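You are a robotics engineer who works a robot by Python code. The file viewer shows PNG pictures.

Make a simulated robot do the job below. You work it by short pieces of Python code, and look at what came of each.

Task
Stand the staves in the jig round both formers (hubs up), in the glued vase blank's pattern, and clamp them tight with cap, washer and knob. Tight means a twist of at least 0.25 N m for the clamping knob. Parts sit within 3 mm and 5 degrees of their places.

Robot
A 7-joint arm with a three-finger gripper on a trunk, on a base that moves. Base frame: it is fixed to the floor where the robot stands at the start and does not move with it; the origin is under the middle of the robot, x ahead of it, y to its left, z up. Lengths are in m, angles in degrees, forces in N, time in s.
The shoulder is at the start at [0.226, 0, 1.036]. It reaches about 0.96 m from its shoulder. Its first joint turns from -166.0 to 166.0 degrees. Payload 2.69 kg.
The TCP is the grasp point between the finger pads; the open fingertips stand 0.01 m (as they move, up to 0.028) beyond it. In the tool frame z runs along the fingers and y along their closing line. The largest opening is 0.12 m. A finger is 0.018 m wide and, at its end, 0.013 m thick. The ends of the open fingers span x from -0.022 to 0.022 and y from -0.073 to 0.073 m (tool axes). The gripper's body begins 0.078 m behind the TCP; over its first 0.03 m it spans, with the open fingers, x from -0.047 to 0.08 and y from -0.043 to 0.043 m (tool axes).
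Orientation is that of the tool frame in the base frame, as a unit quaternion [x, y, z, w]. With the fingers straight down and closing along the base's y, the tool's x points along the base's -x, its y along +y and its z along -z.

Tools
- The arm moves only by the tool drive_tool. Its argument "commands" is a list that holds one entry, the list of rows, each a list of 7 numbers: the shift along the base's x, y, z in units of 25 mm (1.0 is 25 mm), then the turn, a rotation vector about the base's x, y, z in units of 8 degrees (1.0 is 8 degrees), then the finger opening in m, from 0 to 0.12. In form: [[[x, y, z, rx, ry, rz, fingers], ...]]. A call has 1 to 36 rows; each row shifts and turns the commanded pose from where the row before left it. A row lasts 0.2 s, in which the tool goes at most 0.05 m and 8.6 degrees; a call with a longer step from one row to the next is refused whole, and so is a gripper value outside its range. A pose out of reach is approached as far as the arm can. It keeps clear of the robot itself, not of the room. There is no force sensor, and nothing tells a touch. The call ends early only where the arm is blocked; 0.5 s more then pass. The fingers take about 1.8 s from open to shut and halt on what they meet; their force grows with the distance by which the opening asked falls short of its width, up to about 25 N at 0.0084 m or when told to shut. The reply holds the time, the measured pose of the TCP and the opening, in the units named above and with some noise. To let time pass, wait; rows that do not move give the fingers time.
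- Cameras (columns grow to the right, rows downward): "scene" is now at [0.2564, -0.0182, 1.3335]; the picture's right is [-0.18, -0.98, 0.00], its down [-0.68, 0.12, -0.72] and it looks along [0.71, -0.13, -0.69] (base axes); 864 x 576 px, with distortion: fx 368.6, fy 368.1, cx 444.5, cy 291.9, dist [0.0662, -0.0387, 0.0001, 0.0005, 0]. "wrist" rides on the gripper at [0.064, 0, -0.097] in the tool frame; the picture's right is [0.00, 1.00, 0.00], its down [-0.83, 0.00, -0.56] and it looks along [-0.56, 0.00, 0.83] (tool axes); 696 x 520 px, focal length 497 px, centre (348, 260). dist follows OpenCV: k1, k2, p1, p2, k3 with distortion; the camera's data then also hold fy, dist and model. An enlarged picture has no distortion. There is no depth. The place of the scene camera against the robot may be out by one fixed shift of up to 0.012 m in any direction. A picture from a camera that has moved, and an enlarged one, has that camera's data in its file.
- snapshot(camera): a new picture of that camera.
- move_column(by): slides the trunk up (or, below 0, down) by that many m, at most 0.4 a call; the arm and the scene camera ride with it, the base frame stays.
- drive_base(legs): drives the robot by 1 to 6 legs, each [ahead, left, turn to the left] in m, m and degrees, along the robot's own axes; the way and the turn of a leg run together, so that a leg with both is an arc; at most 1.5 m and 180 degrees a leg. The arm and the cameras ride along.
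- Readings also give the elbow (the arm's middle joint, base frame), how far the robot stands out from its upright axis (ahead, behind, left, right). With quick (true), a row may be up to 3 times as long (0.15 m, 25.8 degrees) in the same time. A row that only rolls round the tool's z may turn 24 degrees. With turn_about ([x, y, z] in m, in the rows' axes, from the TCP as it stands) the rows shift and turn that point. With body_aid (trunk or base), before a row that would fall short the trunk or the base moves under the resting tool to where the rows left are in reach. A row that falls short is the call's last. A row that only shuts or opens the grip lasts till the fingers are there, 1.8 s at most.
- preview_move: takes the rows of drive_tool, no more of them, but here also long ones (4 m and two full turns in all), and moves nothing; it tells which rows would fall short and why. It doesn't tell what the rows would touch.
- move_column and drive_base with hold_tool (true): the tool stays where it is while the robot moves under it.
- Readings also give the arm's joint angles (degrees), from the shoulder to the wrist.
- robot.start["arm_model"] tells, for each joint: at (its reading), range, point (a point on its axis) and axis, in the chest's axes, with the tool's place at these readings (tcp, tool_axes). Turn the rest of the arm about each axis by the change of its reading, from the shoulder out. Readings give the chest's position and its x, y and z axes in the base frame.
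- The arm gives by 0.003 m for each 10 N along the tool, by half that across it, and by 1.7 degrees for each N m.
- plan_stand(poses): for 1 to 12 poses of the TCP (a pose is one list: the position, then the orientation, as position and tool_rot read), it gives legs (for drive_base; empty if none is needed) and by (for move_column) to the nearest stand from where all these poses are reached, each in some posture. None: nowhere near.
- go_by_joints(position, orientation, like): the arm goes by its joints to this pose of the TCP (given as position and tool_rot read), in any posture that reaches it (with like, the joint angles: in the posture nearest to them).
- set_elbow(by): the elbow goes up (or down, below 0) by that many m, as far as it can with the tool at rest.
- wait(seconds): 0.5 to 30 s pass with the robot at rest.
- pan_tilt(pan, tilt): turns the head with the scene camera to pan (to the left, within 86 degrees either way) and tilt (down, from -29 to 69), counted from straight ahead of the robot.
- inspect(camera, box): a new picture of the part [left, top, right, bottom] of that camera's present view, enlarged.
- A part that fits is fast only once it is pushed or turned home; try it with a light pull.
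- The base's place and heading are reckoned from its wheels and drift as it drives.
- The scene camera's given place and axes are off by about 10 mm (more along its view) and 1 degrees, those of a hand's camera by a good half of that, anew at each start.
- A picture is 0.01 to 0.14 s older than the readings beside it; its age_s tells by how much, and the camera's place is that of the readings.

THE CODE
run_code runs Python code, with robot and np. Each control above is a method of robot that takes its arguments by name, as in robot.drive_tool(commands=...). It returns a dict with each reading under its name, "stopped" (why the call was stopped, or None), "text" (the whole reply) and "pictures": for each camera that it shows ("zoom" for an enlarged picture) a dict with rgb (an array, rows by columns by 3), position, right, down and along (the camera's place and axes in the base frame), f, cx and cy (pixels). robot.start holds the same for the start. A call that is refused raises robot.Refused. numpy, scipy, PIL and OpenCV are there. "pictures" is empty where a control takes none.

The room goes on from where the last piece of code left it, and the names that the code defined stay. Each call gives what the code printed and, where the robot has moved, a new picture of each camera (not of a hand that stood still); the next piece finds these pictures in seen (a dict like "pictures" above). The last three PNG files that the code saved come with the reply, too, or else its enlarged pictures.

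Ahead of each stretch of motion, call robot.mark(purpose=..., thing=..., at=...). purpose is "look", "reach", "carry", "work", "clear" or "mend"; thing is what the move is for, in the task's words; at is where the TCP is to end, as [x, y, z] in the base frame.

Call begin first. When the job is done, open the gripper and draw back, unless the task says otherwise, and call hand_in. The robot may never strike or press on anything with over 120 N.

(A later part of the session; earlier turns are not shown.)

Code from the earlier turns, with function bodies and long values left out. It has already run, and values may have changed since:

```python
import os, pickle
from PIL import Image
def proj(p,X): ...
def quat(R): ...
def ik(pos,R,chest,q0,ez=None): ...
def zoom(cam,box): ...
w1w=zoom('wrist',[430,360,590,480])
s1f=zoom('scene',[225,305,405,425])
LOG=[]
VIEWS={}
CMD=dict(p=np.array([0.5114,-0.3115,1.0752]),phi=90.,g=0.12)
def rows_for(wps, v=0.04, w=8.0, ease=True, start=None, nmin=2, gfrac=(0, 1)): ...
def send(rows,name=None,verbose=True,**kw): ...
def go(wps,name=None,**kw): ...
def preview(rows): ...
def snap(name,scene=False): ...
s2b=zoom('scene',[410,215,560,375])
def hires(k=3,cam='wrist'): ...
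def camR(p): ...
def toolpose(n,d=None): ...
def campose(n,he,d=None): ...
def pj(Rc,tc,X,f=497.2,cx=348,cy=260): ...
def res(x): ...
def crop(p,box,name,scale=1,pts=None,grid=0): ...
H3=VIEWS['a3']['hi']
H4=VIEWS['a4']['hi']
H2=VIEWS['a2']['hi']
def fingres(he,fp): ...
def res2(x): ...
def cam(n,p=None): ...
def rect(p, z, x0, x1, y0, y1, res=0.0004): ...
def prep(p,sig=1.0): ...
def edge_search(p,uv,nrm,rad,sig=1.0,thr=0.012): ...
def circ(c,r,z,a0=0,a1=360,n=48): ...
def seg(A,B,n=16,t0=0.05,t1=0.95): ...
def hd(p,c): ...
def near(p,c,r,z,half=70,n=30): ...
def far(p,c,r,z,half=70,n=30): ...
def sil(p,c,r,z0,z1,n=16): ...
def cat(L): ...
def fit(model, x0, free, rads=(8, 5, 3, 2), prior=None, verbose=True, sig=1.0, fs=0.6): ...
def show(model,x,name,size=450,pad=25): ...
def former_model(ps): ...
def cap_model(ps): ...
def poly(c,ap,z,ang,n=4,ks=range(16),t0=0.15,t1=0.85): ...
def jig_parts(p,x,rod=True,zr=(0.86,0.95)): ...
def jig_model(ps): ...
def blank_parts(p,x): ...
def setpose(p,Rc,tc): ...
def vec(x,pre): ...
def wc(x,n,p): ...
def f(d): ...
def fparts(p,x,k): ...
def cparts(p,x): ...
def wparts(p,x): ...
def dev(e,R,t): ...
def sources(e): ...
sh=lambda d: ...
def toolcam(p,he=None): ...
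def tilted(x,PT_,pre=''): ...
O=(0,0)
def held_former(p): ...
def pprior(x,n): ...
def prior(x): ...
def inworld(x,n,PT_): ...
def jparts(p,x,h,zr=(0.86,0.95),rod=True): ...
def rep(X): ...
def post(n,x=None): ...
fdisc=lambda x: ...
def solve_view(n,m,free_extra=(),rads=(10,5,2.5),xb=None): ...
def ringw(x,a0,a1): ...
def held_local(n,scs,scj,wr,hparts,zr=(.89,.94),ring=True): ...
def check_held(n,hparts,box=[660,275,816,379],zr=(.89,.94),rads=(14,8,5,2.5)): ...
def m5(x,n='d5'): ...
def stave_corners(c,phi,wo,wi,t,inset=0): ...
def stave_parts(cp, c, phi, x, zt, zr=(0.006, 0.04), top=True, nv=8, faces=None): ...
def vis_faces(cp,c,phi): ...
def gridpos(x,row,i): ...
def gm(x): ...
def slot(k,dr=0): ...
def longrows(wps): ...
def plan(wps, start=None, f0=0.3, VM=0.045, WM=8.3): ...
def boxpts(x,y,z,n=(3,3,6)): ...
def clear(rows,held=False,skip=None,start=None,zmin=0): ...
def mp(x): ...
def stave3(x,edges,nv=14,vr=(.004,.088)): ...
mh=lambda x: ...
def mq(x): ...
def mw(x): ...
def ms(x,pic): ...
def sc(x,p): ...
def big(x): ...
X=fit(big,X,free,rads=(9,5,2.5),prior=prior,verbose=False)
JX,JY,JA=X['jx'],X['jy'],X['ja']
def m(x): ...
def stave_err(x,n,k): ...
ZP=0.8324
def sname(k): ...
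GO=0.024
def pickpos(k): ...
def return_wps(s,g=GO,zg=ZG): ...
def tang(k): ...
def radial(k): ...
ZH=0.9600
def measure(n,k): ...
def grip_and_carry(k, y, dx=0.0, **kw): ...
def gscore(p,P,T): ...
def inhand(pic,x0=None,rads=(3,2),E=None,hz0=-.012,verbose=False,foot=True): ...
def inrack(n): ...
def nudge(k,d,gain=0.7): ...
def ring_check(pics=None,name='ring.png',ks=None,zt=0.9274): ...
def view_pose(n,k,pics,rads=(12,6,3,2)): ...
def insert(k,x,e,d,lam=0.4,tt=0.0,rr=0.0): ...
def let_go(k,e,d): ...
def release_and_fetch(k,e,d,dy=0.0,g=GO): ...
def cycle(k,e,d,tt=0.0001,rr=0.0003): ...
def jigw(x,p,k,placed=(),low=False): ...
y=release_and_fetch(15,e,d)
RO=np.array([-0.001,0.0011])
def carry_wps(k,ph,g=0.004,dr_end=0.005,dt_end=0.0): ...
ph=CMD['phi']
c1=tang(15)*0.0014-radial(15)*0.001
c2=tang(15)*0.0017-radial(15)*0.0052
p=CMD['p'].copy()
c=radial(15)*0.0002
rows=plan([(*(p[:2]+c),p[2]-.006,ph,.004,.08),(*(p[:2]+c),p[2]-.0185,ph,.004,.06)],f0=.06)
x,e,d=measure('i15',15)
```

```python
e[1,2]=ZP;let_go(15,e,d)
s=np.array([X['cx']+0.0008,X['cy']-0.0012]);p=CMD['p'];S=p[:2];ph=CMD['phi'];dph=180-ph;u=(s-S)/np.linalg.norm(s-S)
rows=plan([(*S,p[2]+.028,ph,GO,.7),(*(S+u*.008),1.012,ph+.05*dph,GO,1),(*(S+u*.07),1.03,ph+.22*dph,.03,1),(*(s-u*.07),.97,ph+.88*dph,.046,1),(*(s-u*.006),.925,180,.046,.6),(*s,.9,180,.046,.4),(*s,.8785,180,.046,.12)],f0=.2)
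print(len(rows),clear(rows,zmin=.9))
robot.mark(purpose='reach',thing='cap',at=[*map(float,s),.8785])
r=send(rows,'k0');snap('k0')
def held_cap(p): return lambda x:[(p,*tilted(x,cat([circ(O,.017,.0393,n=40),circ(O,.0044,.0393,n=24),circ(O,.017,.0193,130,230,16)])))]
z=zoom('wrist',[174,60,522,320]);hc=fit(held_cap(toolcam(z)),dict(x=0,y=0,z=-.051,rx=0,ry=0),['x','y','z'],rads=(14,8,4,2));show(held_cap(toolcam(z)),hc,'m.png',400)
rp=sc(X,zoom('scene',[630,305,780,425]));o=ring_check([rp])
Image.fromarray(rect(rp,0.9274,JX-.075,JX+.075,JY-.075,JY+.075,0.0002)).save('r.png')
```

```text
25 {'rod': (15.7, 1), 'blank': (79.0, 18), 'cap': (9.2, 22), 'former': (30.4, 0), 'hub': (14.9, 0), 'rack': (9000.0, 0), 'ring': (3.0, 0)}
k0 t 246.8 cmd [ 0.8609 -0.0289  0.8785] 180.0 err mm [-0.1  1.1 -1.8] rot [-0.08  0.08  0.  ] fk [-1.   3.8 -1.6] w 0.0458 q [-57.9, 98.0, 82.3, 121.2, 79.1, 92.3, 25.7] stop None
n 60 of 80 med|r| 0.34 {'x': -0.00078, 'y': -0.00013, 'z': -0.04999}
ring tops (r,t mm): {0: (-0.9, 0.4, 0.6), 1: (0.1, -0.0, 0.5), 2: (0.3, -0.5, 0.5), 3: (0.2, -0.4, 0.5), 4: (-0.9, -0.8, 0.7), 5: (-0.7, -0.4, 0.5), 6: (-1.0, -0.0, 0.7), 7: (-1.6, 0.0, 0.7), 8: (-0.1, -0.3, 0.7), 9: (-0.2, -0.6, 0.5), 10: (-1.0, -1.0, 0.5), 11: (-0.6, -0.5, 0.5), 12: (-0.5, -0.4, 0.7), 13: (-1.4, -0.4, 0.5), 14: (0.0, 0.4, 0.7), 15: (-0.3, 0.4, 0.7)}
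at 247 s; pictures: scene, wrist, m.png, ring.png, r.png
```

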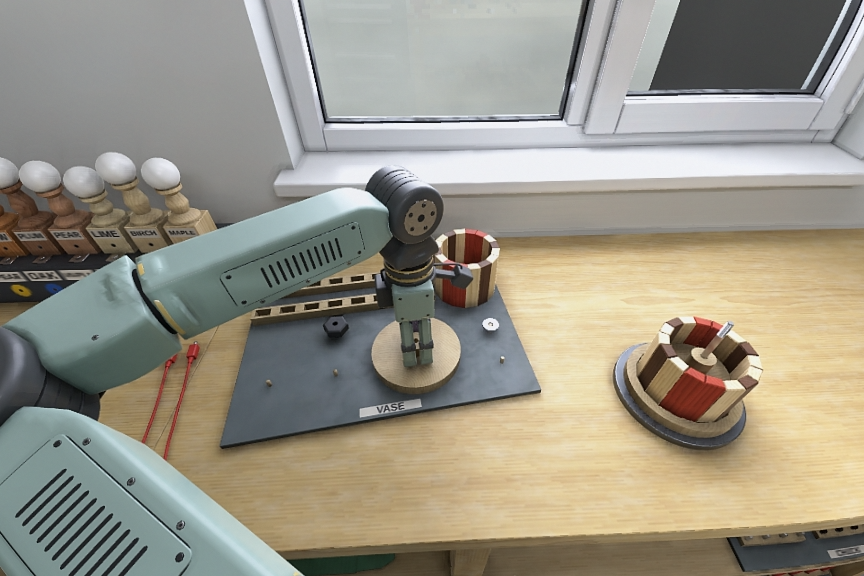

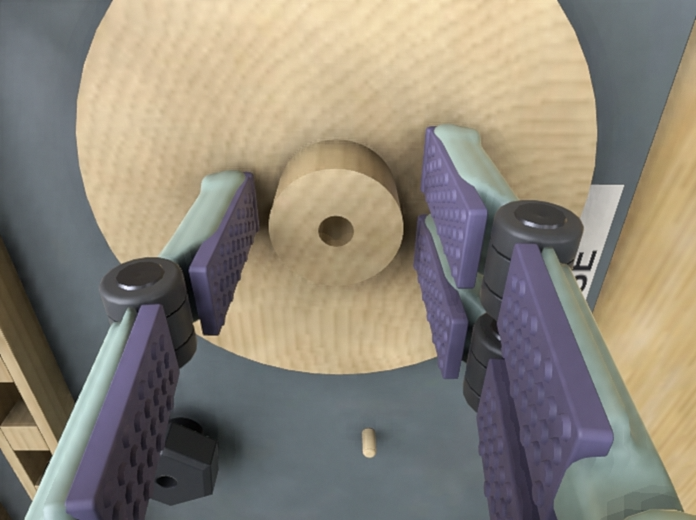

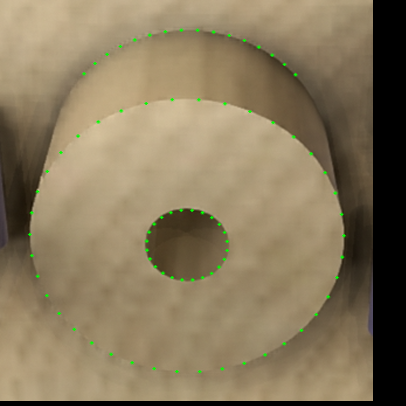

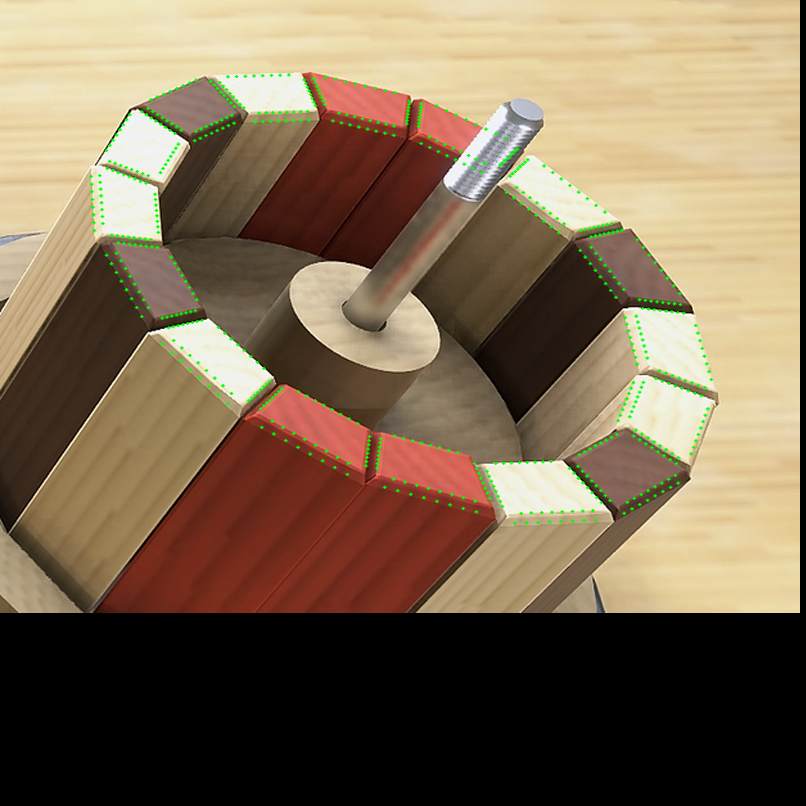

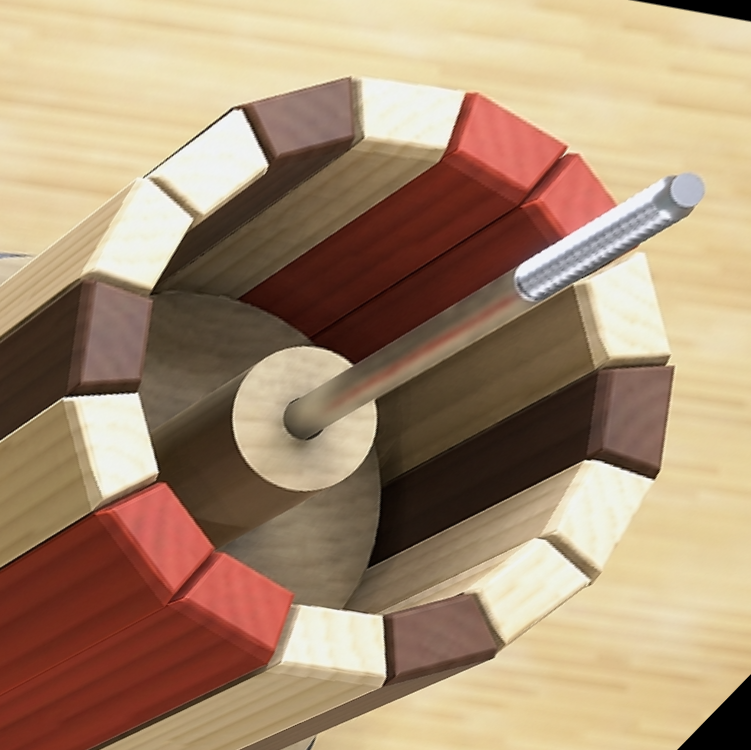

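```python
r=send([[0,0,0,0,0,0,0.023]],'k1');assert 0.030<r['gripper_width']<0.035
robot.mark(purpose='carry',thing='cap',at=[JX,JY,0.972])
g=0.023;S=CMD['p'][:2]
rows=plan([(*S,.905,180,g,.6),(S[0]-.012,S[1]-.03,.985,172,g,1),(.79,-.22,1.052,128,g,1),(JX+.008,JY+.03,1.056,94,g,.6),(JX+.0007,JY-.0009,1.048,90,g,.2),(JX+.0007,JY-.0009,1.0375,90,g,.08)],f0=.15)
print(len(rows));r=send(rows,'k2');snap('k2',True)
z=zoom('wrist',[174,60,522,320]);VIEWS['k2']['hi']=hires()
def held_cap(p): return lambda x:[(p,*tilted(x,cat([circ(O,.017,.0393,n=40),circ(O,.0044,.0393,n=24),circ(O,.017,.0193,130,230,16),circ(O,.0719,.0193,95,135,16),circ(O,.0719,.0193,225,265,16),circ(O,.0719,.0193,-12,12,12)])))]
hc=fit(held_cap(toolcam(VIEWS['k2']['hi'])),hc,['x','y','z','rx','ry'],rads=(14,8,4,2));show(held_cap(toolcam(VIEWS['k2']['hi'])),hc,'m.png',600)
sk=zoom('scene',[655,270,835,390]);Image.fromarray(sk['rgb']).save('s.png')
```

```text
k1 t 247.8 cmd [ 0.8609 -0.0289  0.8785] 180.0 err mm [-0.1  1.1 -1.5] rot [-0.08  0.08  0.  ] fk [-1.   3.8 -1.6] w 0.0334 q [-57.9, 98.0, 82.3, 121.2, 79.1, 92.3, 25.7] stop None
19
k2 t 252.0 cmd [ 0.7297 -0.4088  1.0375] 90.0 err mm [-0.2  0.1 -1. ] rot [0.   0.23 0.23] fk [-0.7  1.9 -1.4] w 0.0334 q [5.1, 110.4, 73.6, 93.3, 67.8, 104.0, 75.5] stop None
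n 92 of 124 med|r| 0.2 {'x': -0.00071, 'y': 0.00032, 'z': -0.0503, 'rx': -0.00086, 'ry': -0.00249}
at 252 s; pictures: scene, wrist, m.png, s.png
```

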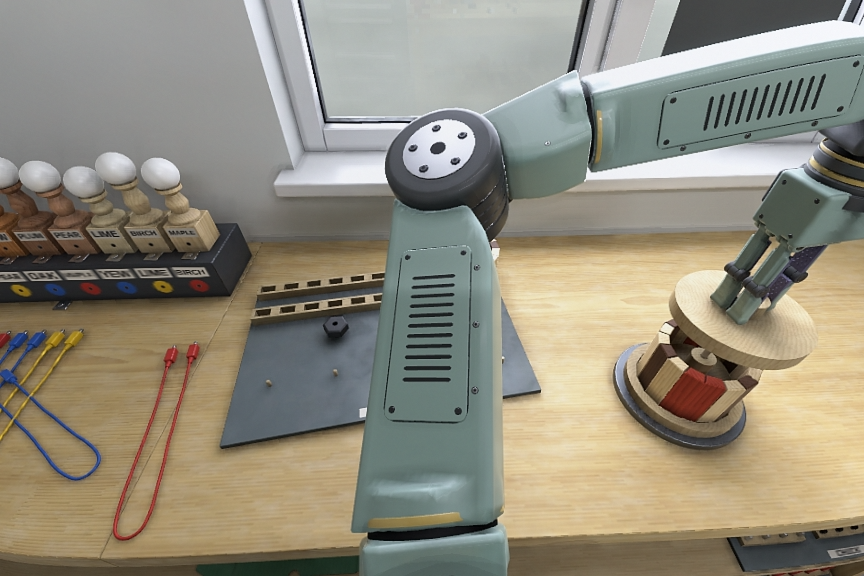

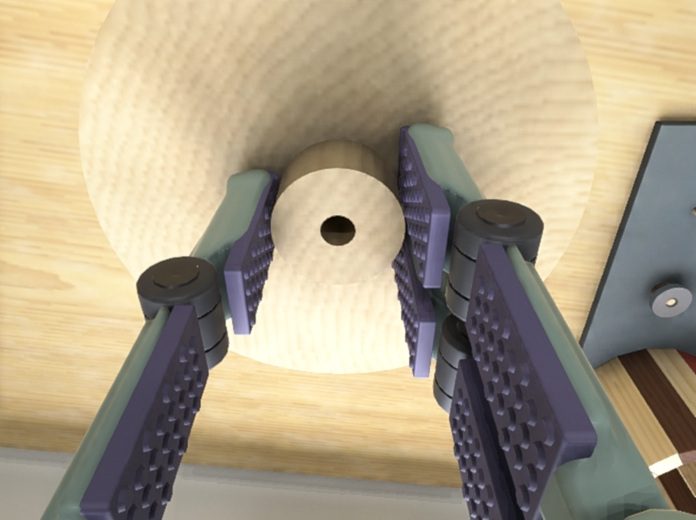

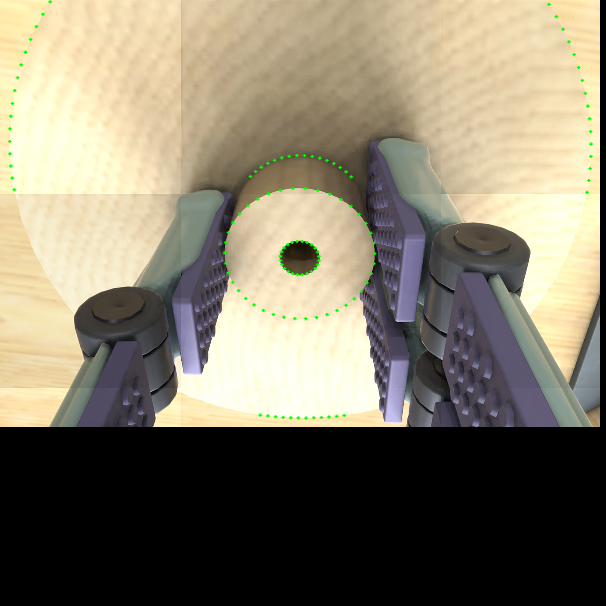

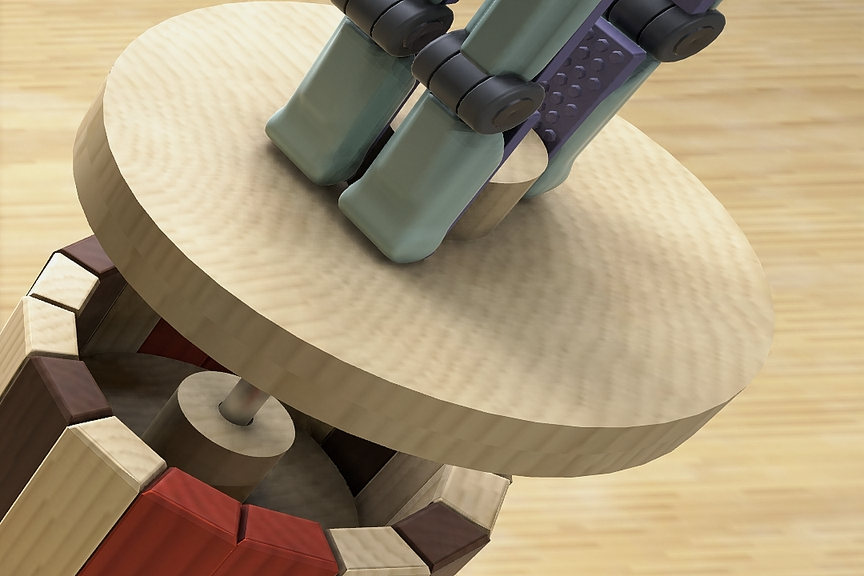

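```python
X.update(hx=hc['x'],hy=hc['y'],hz=hc['z'],hrx=hc['rx'],hry=hc['ry'],cb=0.0)
def cap_local(n,scs,scj,wr):
    def m(x):
        c=(x['jx'],x['jy']);hf=lambda L:inworld(x,n,tilted(x,cat(L),'h'))
        p=sc(x,scj);o=[(p,*cat([circ(c,x['jro'],x['jz'],60,202,40)]))]
        p=sc(x,scs);o.append((p,*hf([circ(O,.0719,.0193,-10,270,80),circ(O,.0719,x['cb'],50,190,40)])))
        p=wc(x,n,wr);o.append((p,*wparts(p,x)))
        return o
    return m
def check_cap(n,box=[655,262,835,382]):
    snap(n);w=zoom('wrist',[580,240,696,350]);a=zoom('scene',box);b=zoom('scene',[600,320,790,455])
    m=cap_local(n,a,b,w);x=dict(X);d=post(n);x.update({n+'_%d'%i:d[i] for i in range(6)});s0=vec(X,'sc')
    pr=lambda y:np.r_[pprior(y,n),(vec(y,'sc')-s0)/np.array([.0002]*3+[.0002]*3)]*0.6
    x=fit(m,x,[n+'_%d'%i for i in range(6)]+['sc%d'%i for i in range(6)]+['cb'],rads=(14,8,4,2),prior=pr,verbose=False)
    bot=inworld(x,n,tilted(x,(np.array([[0,0,.008],[0,0,.039]]),np.zeros((2,3))),'h'))[0];off=bot-[x['jx'],x['jy'],x['rtz']]
    print(round(x['_med'],2),round(x['_in'],2),sh(vec(x,n+'_')),sh(post(n)),'cb',round(x['cb'],4),'bore - rod tip mm',(off*1000).round(2).tolist());show(m,x,'m.png',500);return off
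off=check_cap('k2')
```

```text
0.12 0.9 [-0.87  0.16 -0.56  0.01  0.22  0.3 ] [-0.74  0.31 -1.23 -0.05  0.19  0.21] cb 0.0003 bore - rod tip mm [[-1.06, -0.41, 13.21], [-1.02, -0.39, 44.21]]
at 252 s; pictures: m.png
```

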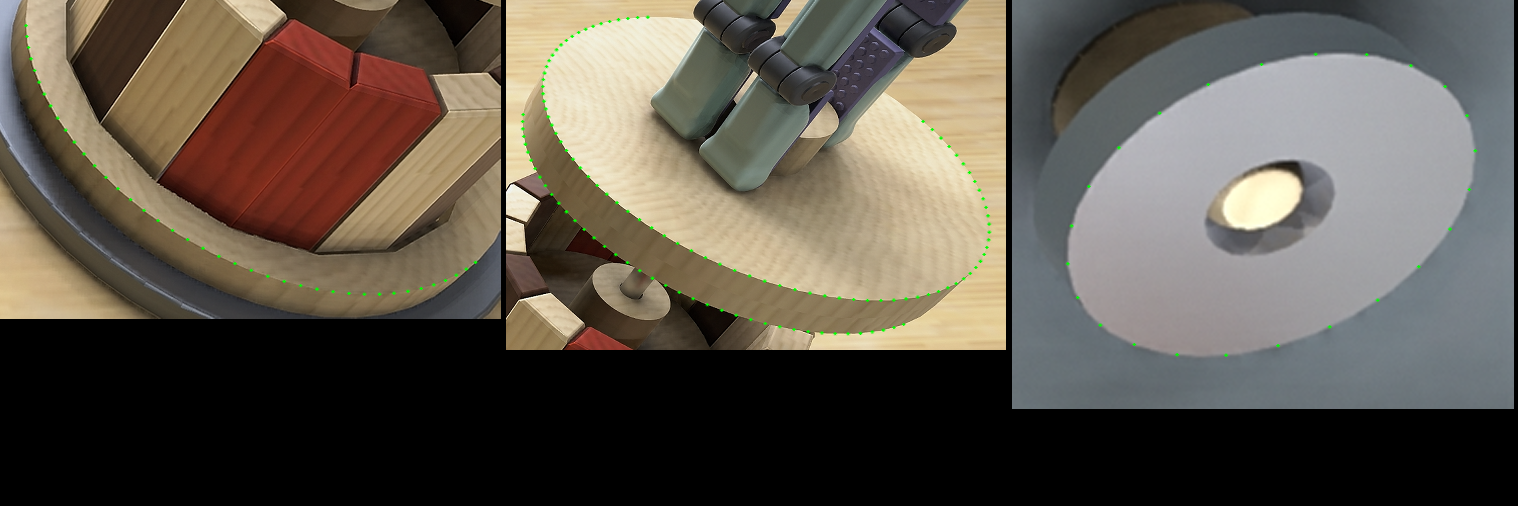

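```python
def cap_inhand():
    z=zoom('wrist',[174,60,522,320]);h=fit(held_cap(toolcam(z)),hc,['x','y','z'],rads=(12,6,3,2),verbose=False);print('cap in hand',np.round([h['x']*1e3,h['y']*1e3,h['z']*1e3],2),round(h['_in'],2));return h
t=CMD['p'][:2]+[0.0008,0.0003]
r=send(plan([(*t,1.033,90,g,.06),(*t,1.016,90,g,.08)],f0=.06),'k3');h=cap_inhand()
if abs(h['z']-hc['z'])<0.0007: off=check_cap('k3',[645,272,825,392])
```

```text
k3 t 254.0 cmd [ 0.7305 -0.4085  1.016 ] 90.0 err mm [-1.3  0.5 -0.4] rot [0.   0.23 0.23] fk [-0.1  1.5 -0.8] w 0.0334 q [4.6, 108.9, 75.0, 95.2, 69.2, 102.3, 75.0] stop None
cap in hand [ -0.79   0.33 -50.14] 0.48
0.11 0.88 [-0.45 -0.19 -0.1   0.01  0.19  0.31] [-0.52  0.46 -0.57 -0.04  0.14  0.25] cb 0.0003 bore - rod tip mm [[0.17, -0.46, -7.82], [0.2, -0.44, 23.18]]
at 254 s; pictures: scene, wrist, m.png
```

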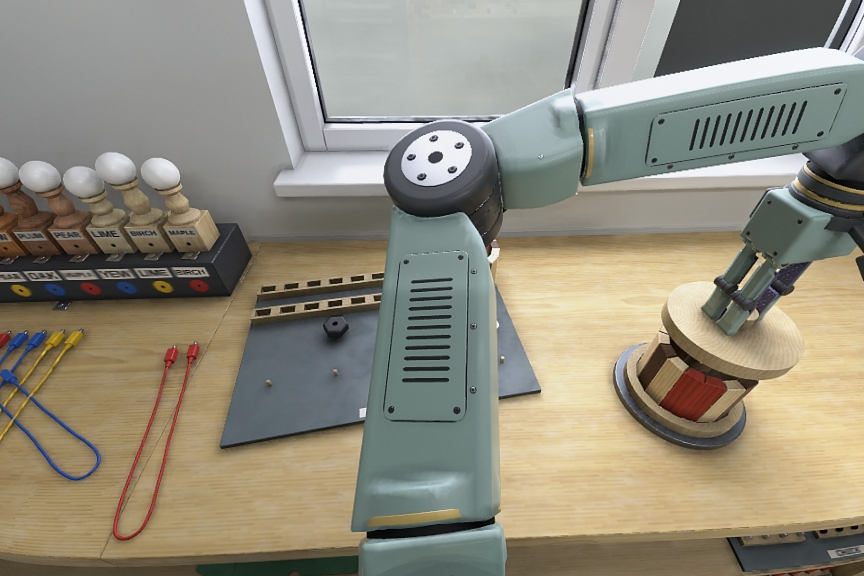

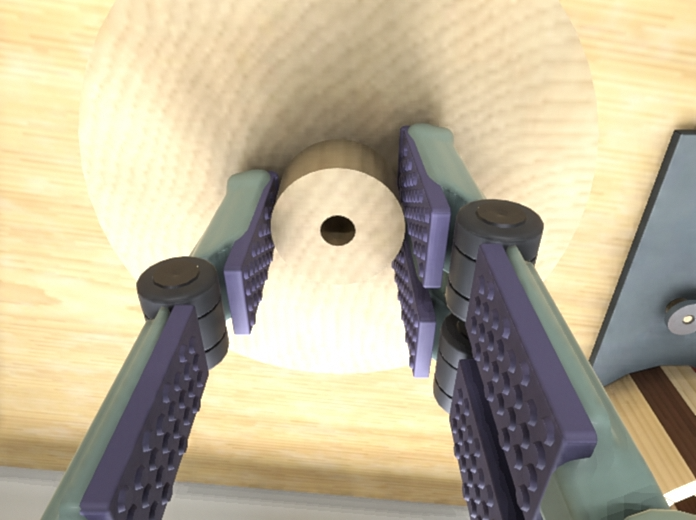

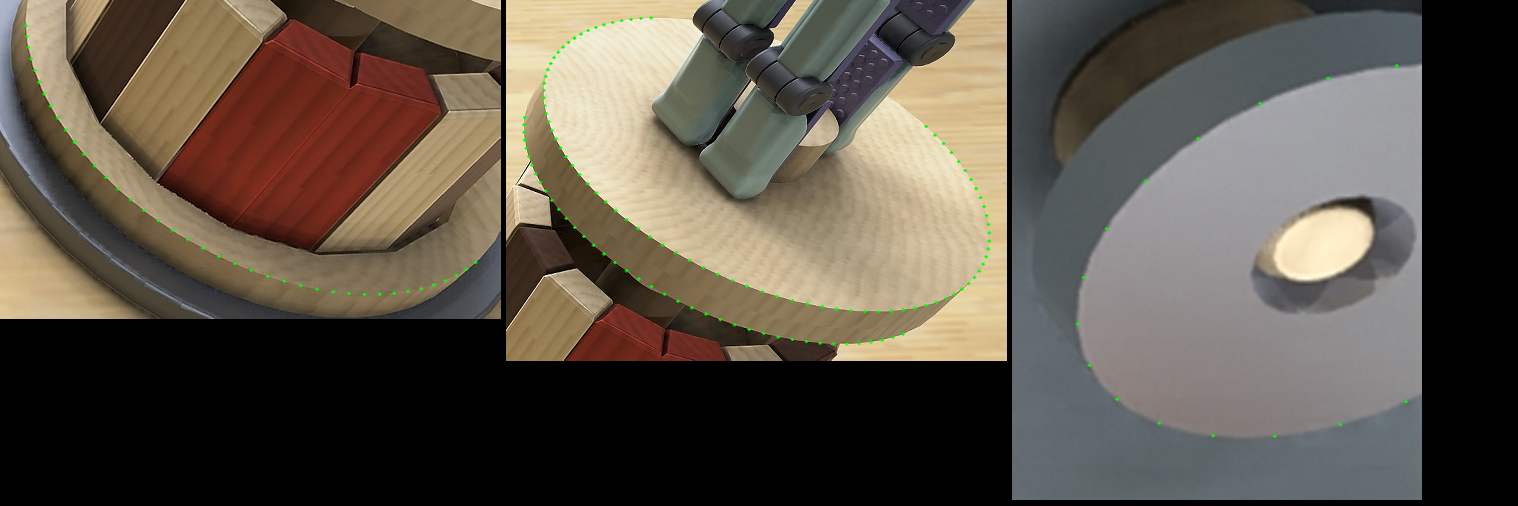

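```python
t=CMD['p'][:2]+[-0.0001,0.0004]
r=send(plan([(*t,1.011,90,g,.1),(*t,0.998,90,g,.1)],f0=.08),'k4');h=cap_inhand()
if abs(h['z']-hc['z'])<0.0007:
    r=send(plan([(*t,0.980,90,g,.1)],f0=.1),'k5');h=cap_inhand();off=check_cap('k5',[630,285,810,405])
```

```text
k4 t 255.3 cmd [ 0.7304 -0.4081  0.998 ] 90.0 err mm [-3.2  0.7  0.6] rot [-0.11  0.23  0.23] fk [-0.6  2.2 -0.4] w 0.0334 q [4.1, 107.6, 76.1, 97.0, 70.3, 100.9, 74.5] stop None
cap in hand [ -0.82   0.34 -50.09] 0.44
k5 t 256.6 cmd [ 0.7304 -0.4081  0.98  ] 90.0 err mm [-2.1  1.7  1.1] rot [0.   0.23 0.23] fk [-0.5  2.1 -0.6] w 0.0334 q [3.8, 106.3, 77.4, 98.5, 71.6, 99.5, 74.0] stop None
cap in hand [ -0.53   0.33 -49.26] 0.42
0.14 0.76 [-0.54 -0.08  0.77  0.03  0.2   0.22] [-1.04  1.07 -0.13  0.    0.15  0.22] cb 0.0003 bore - rod tip mm [[-0.02, 0.07, -42.95], [0.01, 0.08, -11.95]]
at 257 s; pictures: scene, wrist, m.png
```

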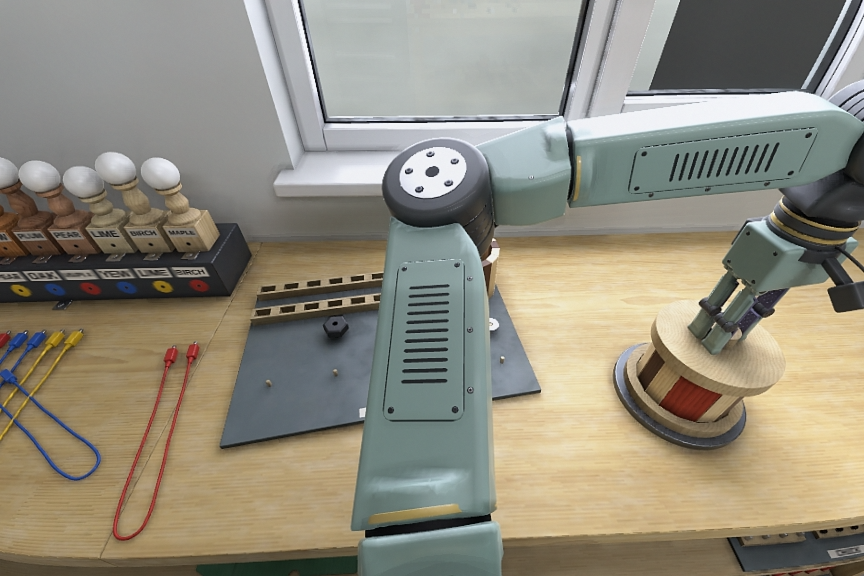

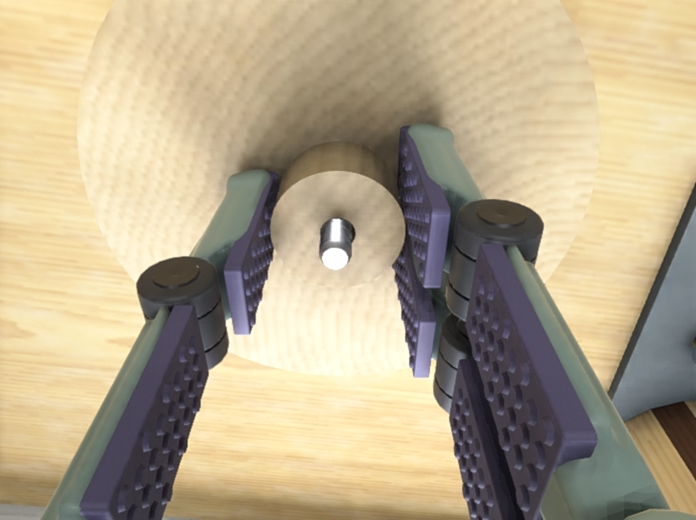

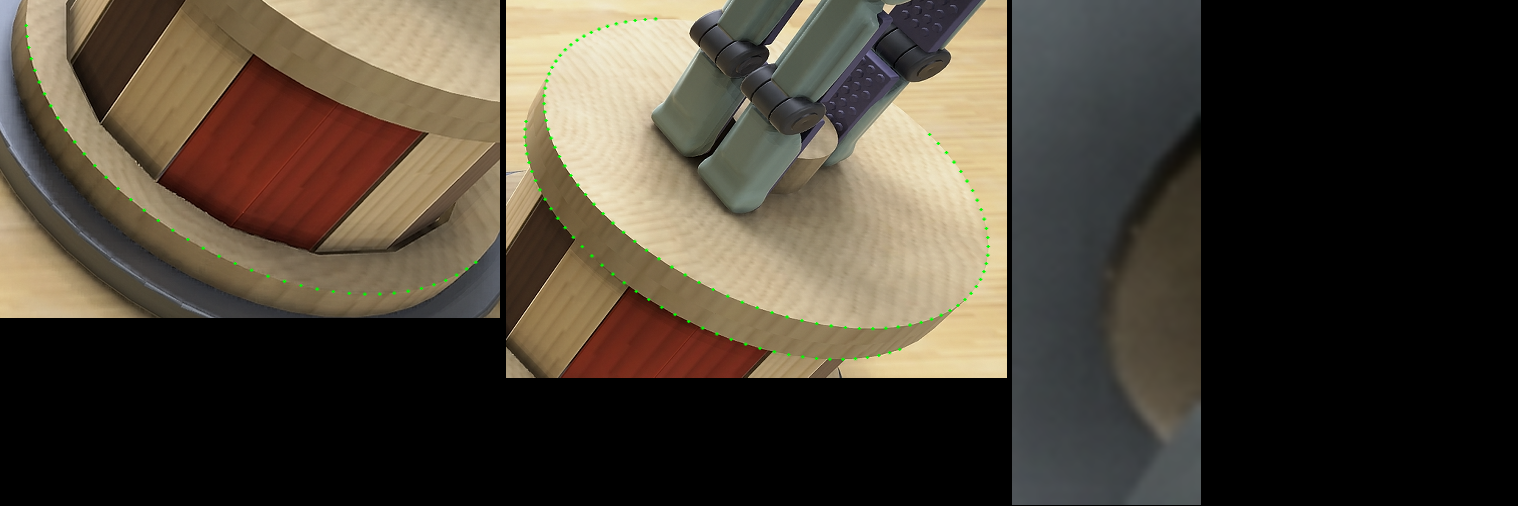

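```python
r=send(plan([(*t,0.9695,90,g,.04)],f0=.06),'k6');h=cap_inhand()
def cap_world(box=[620,295,800,415],z0=0.921):
    a=sc(X,zoom('scene',box))
    m=lambda x:[(a,*tilted(x,cat([circ(O,.0719,.0193,-10,270,80),circ(O,.0719,.0003,50,190,40)])))]
    best=None
    for zz in np.arange(z0-.006,z0+.0081,.002):
        y=fit(m,dict(x=JX,y=JY,z=zz,rx=0,ry=0),['z'],rads=(6,3),verbose=False)
        if best is None or y['_in']>best['_in']:best=y
    y=fit(m,best,['x','y','z','rx','ry'],rads=(4,2),prior=lambda x:[(x['x']-JX)/.0003,(x['y']-JY)/.0003],verbose=False)
    print('cap underside centre',np.round([y['x'],y['y'],y['z']],4),'tilt',np.degrees([y['rx'],y['ry']]).round(2),round(y['_in'],2));show(m,y,'m.png',700,pad=50);return y
cw=cap_world()
```

```text
k6 t 258.0 cmd [ 0.7304 -0.4081  0.9695] 90.0 err mm [-0.7  0.2  0.1] rot [0.   0.23 0.23] fk [ 0.   1.9 -0.7] w 0.0334 q [3.6, 105.5, 78.2, 99.2, 72.4, 98.6, 73.9] stop None
cap in hand [ -0.53   0.33 -49.24] 0.41
cap underside centre [ 0.7294 -0.4077  0.9205] tilt [0.01 0.23] 0.86
at 258 s; pictures: scene, wrist, m.png
```

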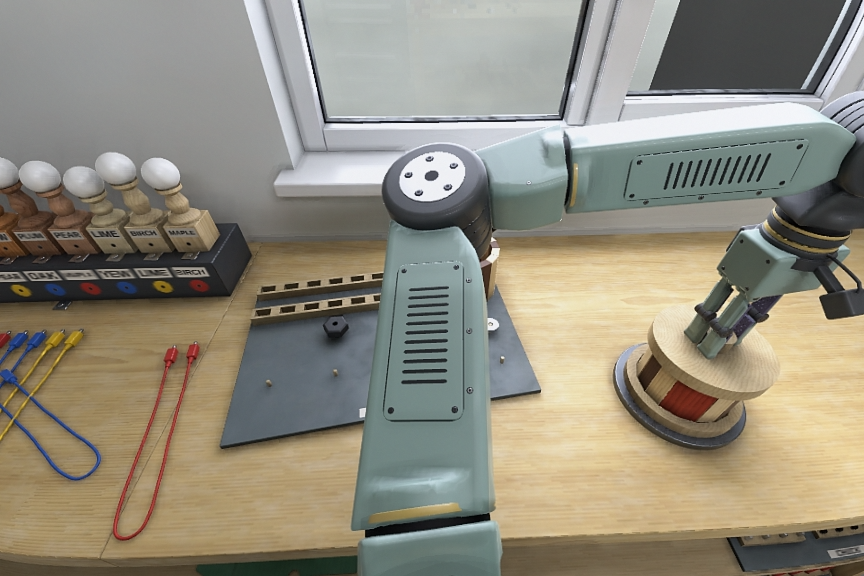

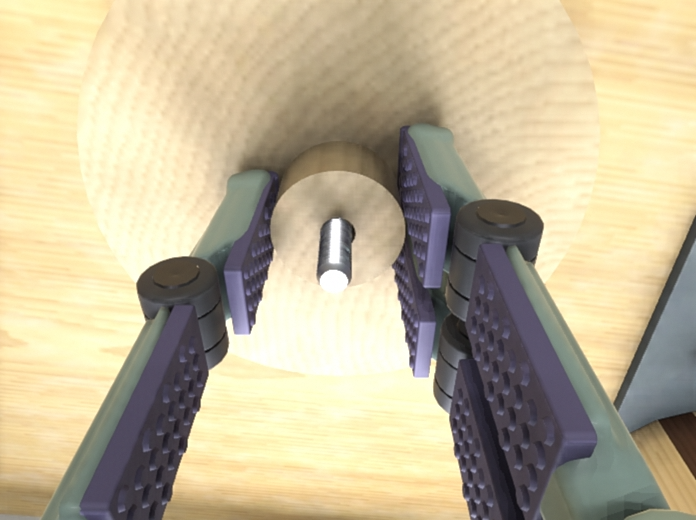

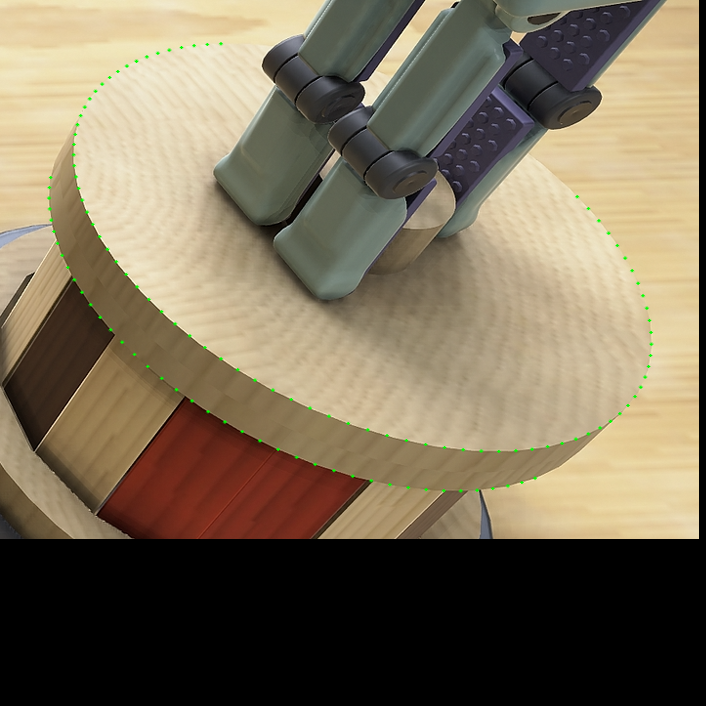

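```python
r=send([[0,0,-0.002/.025,0,0,0,g]],'k7');h=cap_inhand();cw=cap_world(z0=.919)
robot.mark(purpose='clear',thing='cap',at=[JX,JY,1.02])
r=send([[0,0,0,0,0,0,0.044]],'k8');snap('k8');cw=cap_world(z0=.919)
```

```text
k7 t 258.6 cmd [ 0.7304 -0.4081  0.9675] 90.0 err mm [-1.3  0.8  0.9] rot [0.   0.23 0.23] fk [ 0.5  1.9 -0.7] w 0.0334 q [3.6, 105.4, 78.4, 99.3, 72.6, 98.5, 73.8] stop None
cap in hand [ -0.55   0.33 -49.18] 0.39
cap underside centre [ 0.7295 -0.4078  0.918 ] tilt [0.04 0.23] 0.86
k8 t 259.4 cmd [ 0.7304 -0.4081  0.9675] 90.0 err mm [-1.6 -0.7  0. ] rot [0.   0.23 0.23] fk [-0.7  2.  -1.1] w 0.0436 q [3.6, 105.4, 78.4, 99.5, 72.6, 98.4, 73.7] stop None
cap underside centre [ 0.7293 -0.4077  0.9178] tilt [0.07 0.04] 0.91
at 259 s; pictures: scene, wrist, m.png
```

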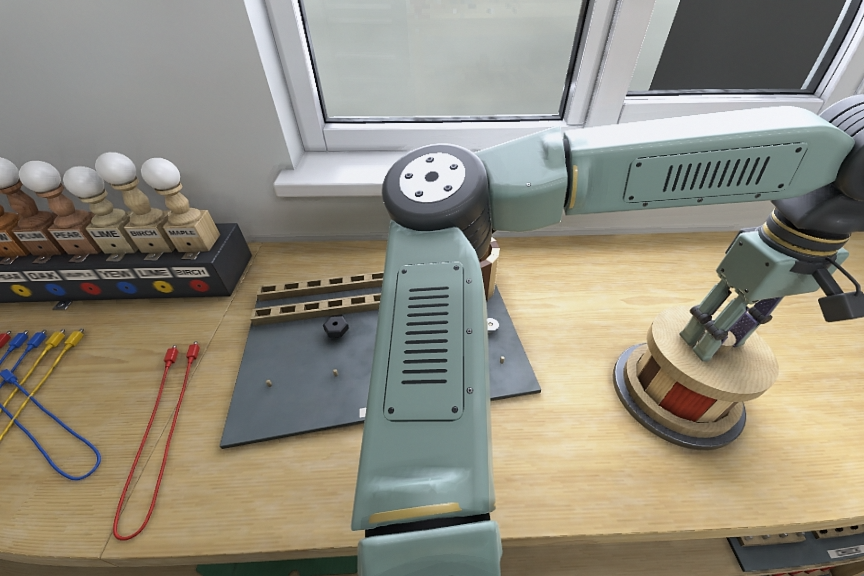

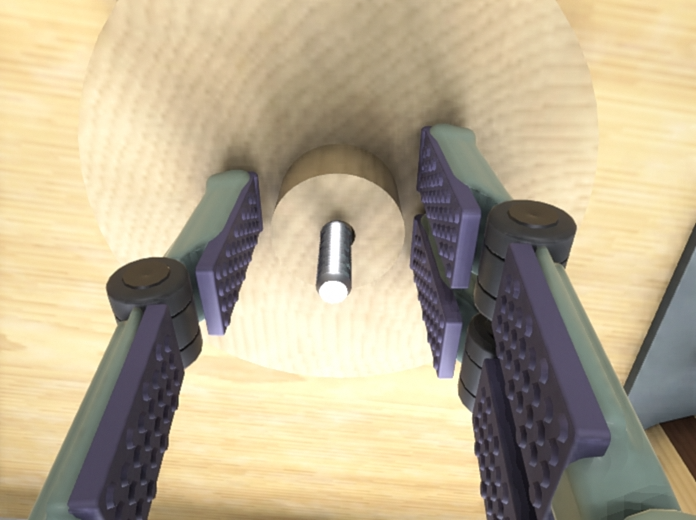

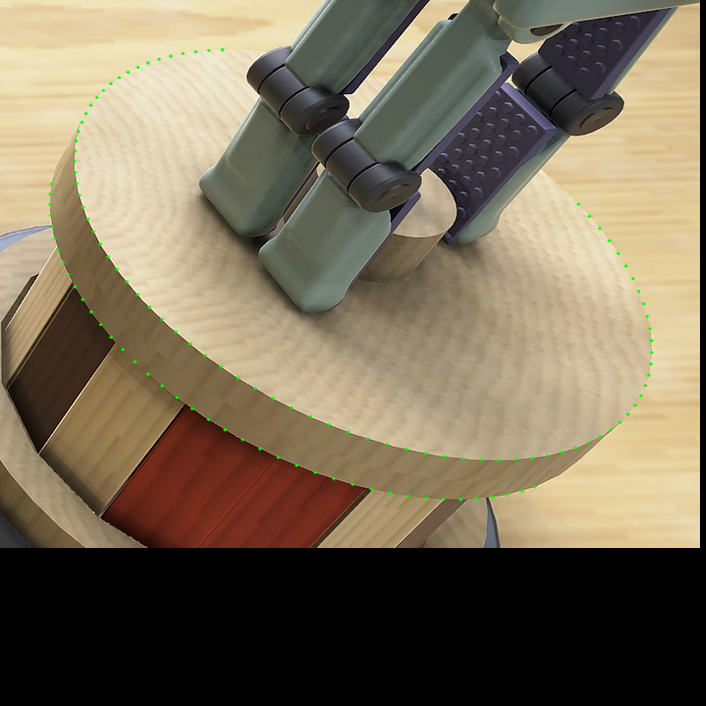

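```python
pickle.dump((VIEWS,LOG,X),open('state.pkl','wb'))
Pw=[wc(X,'W1',w1w),wc(X,'c1',VIEWS['c1']['hi']),wc(X,'a2',H2),sc(X,s2b)]
def mwash(x):
    c=(x['wx'],x['wy']);return [(p,*cat([circ(c,x['wr'],x['wz'],n=32),circ(c,x['wb'],x['wz'],n=16),near(p,c,x['wr'],x['wz']-x['wt'],60,16)])) for p in Pw]
W=fit(mwash,dict(X,wt=.005,wb=.0045),['wx','wy','wz','wr','wt','wb'],rads=(6,4,2));show(mwash,W,'m.png',400)
Pk=[wc(X,'a2',H2),wc(X,'a3',H3),wc(X,'a4',H4),wc(X,'g1',VIEWS['g1']['hi']),sc(X,s1f)]
ims=[]
for p in Pk:
    u,v=proj(p,np.array([.932,.1005,.848]))[0];dd=np.linalg.norm(p['position']-[.932,.1005,.848]);R_=0.028*p['f']/dd*1.15
    im=crop(p,[u-R_,v-R_,u+R_,v+R_],None,400/(2*R_));o=np.zeros((404,404,3),np.uint8);o[:im.shape[0],:im.shape[1]]=np.clip(im.astype(float)*1.8,0,255)[:404,:404];ims.append(o)
ims.append(ims[0]*0);Image.fromarray(np.vstack([np.hstack(ims[:3]),np.hstack(ims[3:])])).save('kn.png')
```

```text
n 226 of 256 med|r| 0.13 {'wx': 0.89248, 'wy': -0.16256, 'wz': 0.84266, 'wr': 0.01399, 'wt': 0.00501, 'wb': 0.00427}
at 259 s; pictures: m.png, kn.png
```

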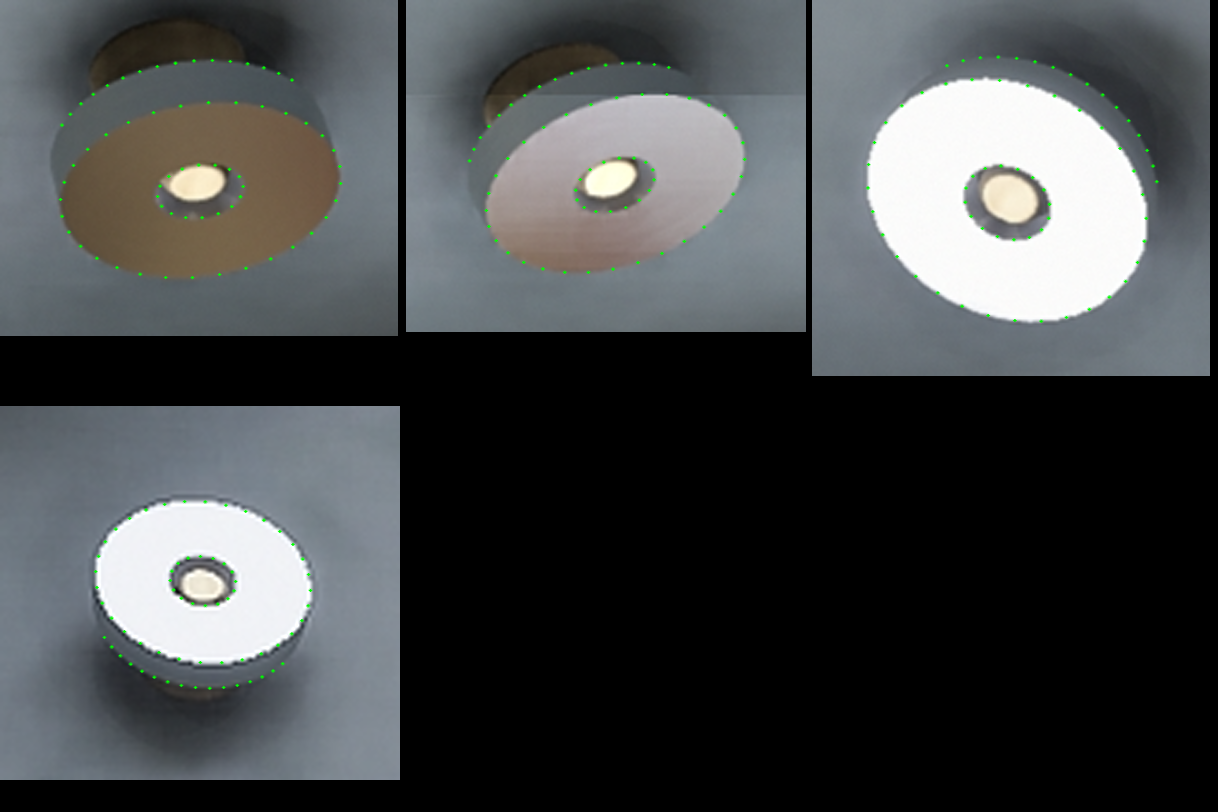

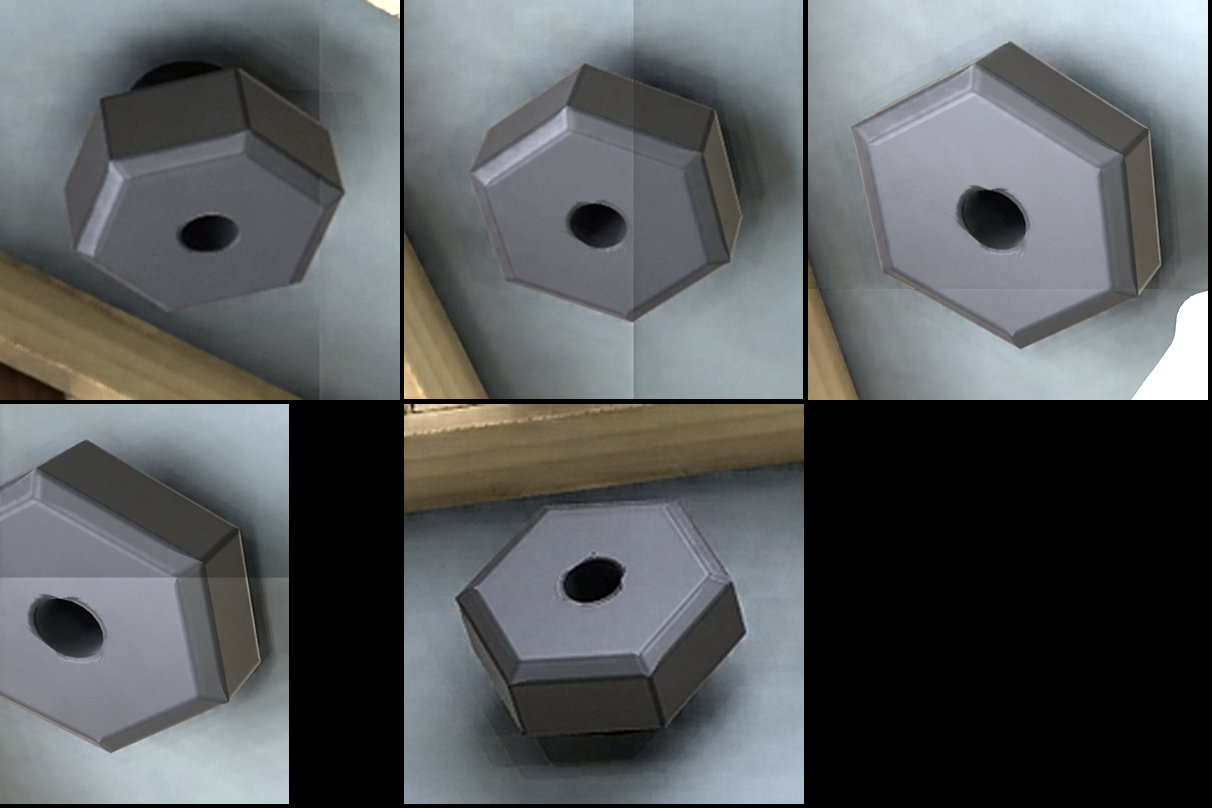

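```python
X.update(wt=.005,wb=.0043)
s=np.array([X['wx']+0.0008,X['wy']-0.0008]);p=CMD['p'];S=p[:2];u=(s-S)/np.linalg.norm(s-S);g=0.044
rows=plan([(*S,1.005,90,g,.7),(*(S+u*.03),1.028,90,g,1),(*(s-u*.08),.99,90,g,1),(*(s-u*.008),.925,90,.04,.7),(*s,.89,90,.04,.35),(*s,.8635,90,.04,.1)],f0=.2)
print(len(rows),clear(rows))
robot.mark(purpose='reach',thing='washer',at=[*map(float,s),.8635])
r=send(rows,'w0');snap('w0')
def held_washer(p): return lambda x:[(p,*tilted(x,cat([circ(O,.014,.005,n=48),circ(O,.00427,.005,n=24),circ(O,.014,0,130,230,20)])))]
def washer_inhand(h0,free=('x','y','z'),rads=(16,8,4,2)):
    z=zoom('wrist',[250,130,430,265]);m=held_washer(toolcam(z));h=fit(m,h0,list(free),rads=rads,verbose=False)
    print('washer in hand',np.round([h['x']*1e3,h['y']*1e3,h['z']*1e3],2),np.degrees([h['rx'],h['ry']]).round(2),round(h['_in'],2));show(m,h,'m.png',500,pad=60);return h
hw=washer_inhand(dict(x=0,y=0,z=-.0258,rx=0,ry=0),rads=(24,12,6,3))
```

```text
15 {'rod': (10.9, 2), 'blank': (23.8, 14), 'cap': (24.9, 14), 'former': (59.3, 0), 'hub': (32.0, 0), 'rack': (9000.0, 0), 'ring': (17.4, 0)}
w0 t 262.9 cmd [ 0.8933 -0.1634  0.8635] 90.0 err mm [-2.7  1.4 -0.2] rot [-0.11  0.23  0.11] fk [-1.3  3.1 -0.5] w 0.0396 q [-35.2, 95.6, 84.6, 109.7, 82.7, 93.1, 104.8] stop None
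washer in hand [  0.98  -0.73 -26.2 ] [0. 0.] 0.7
at 263 s; pictures: scene, wrist, m.png
```

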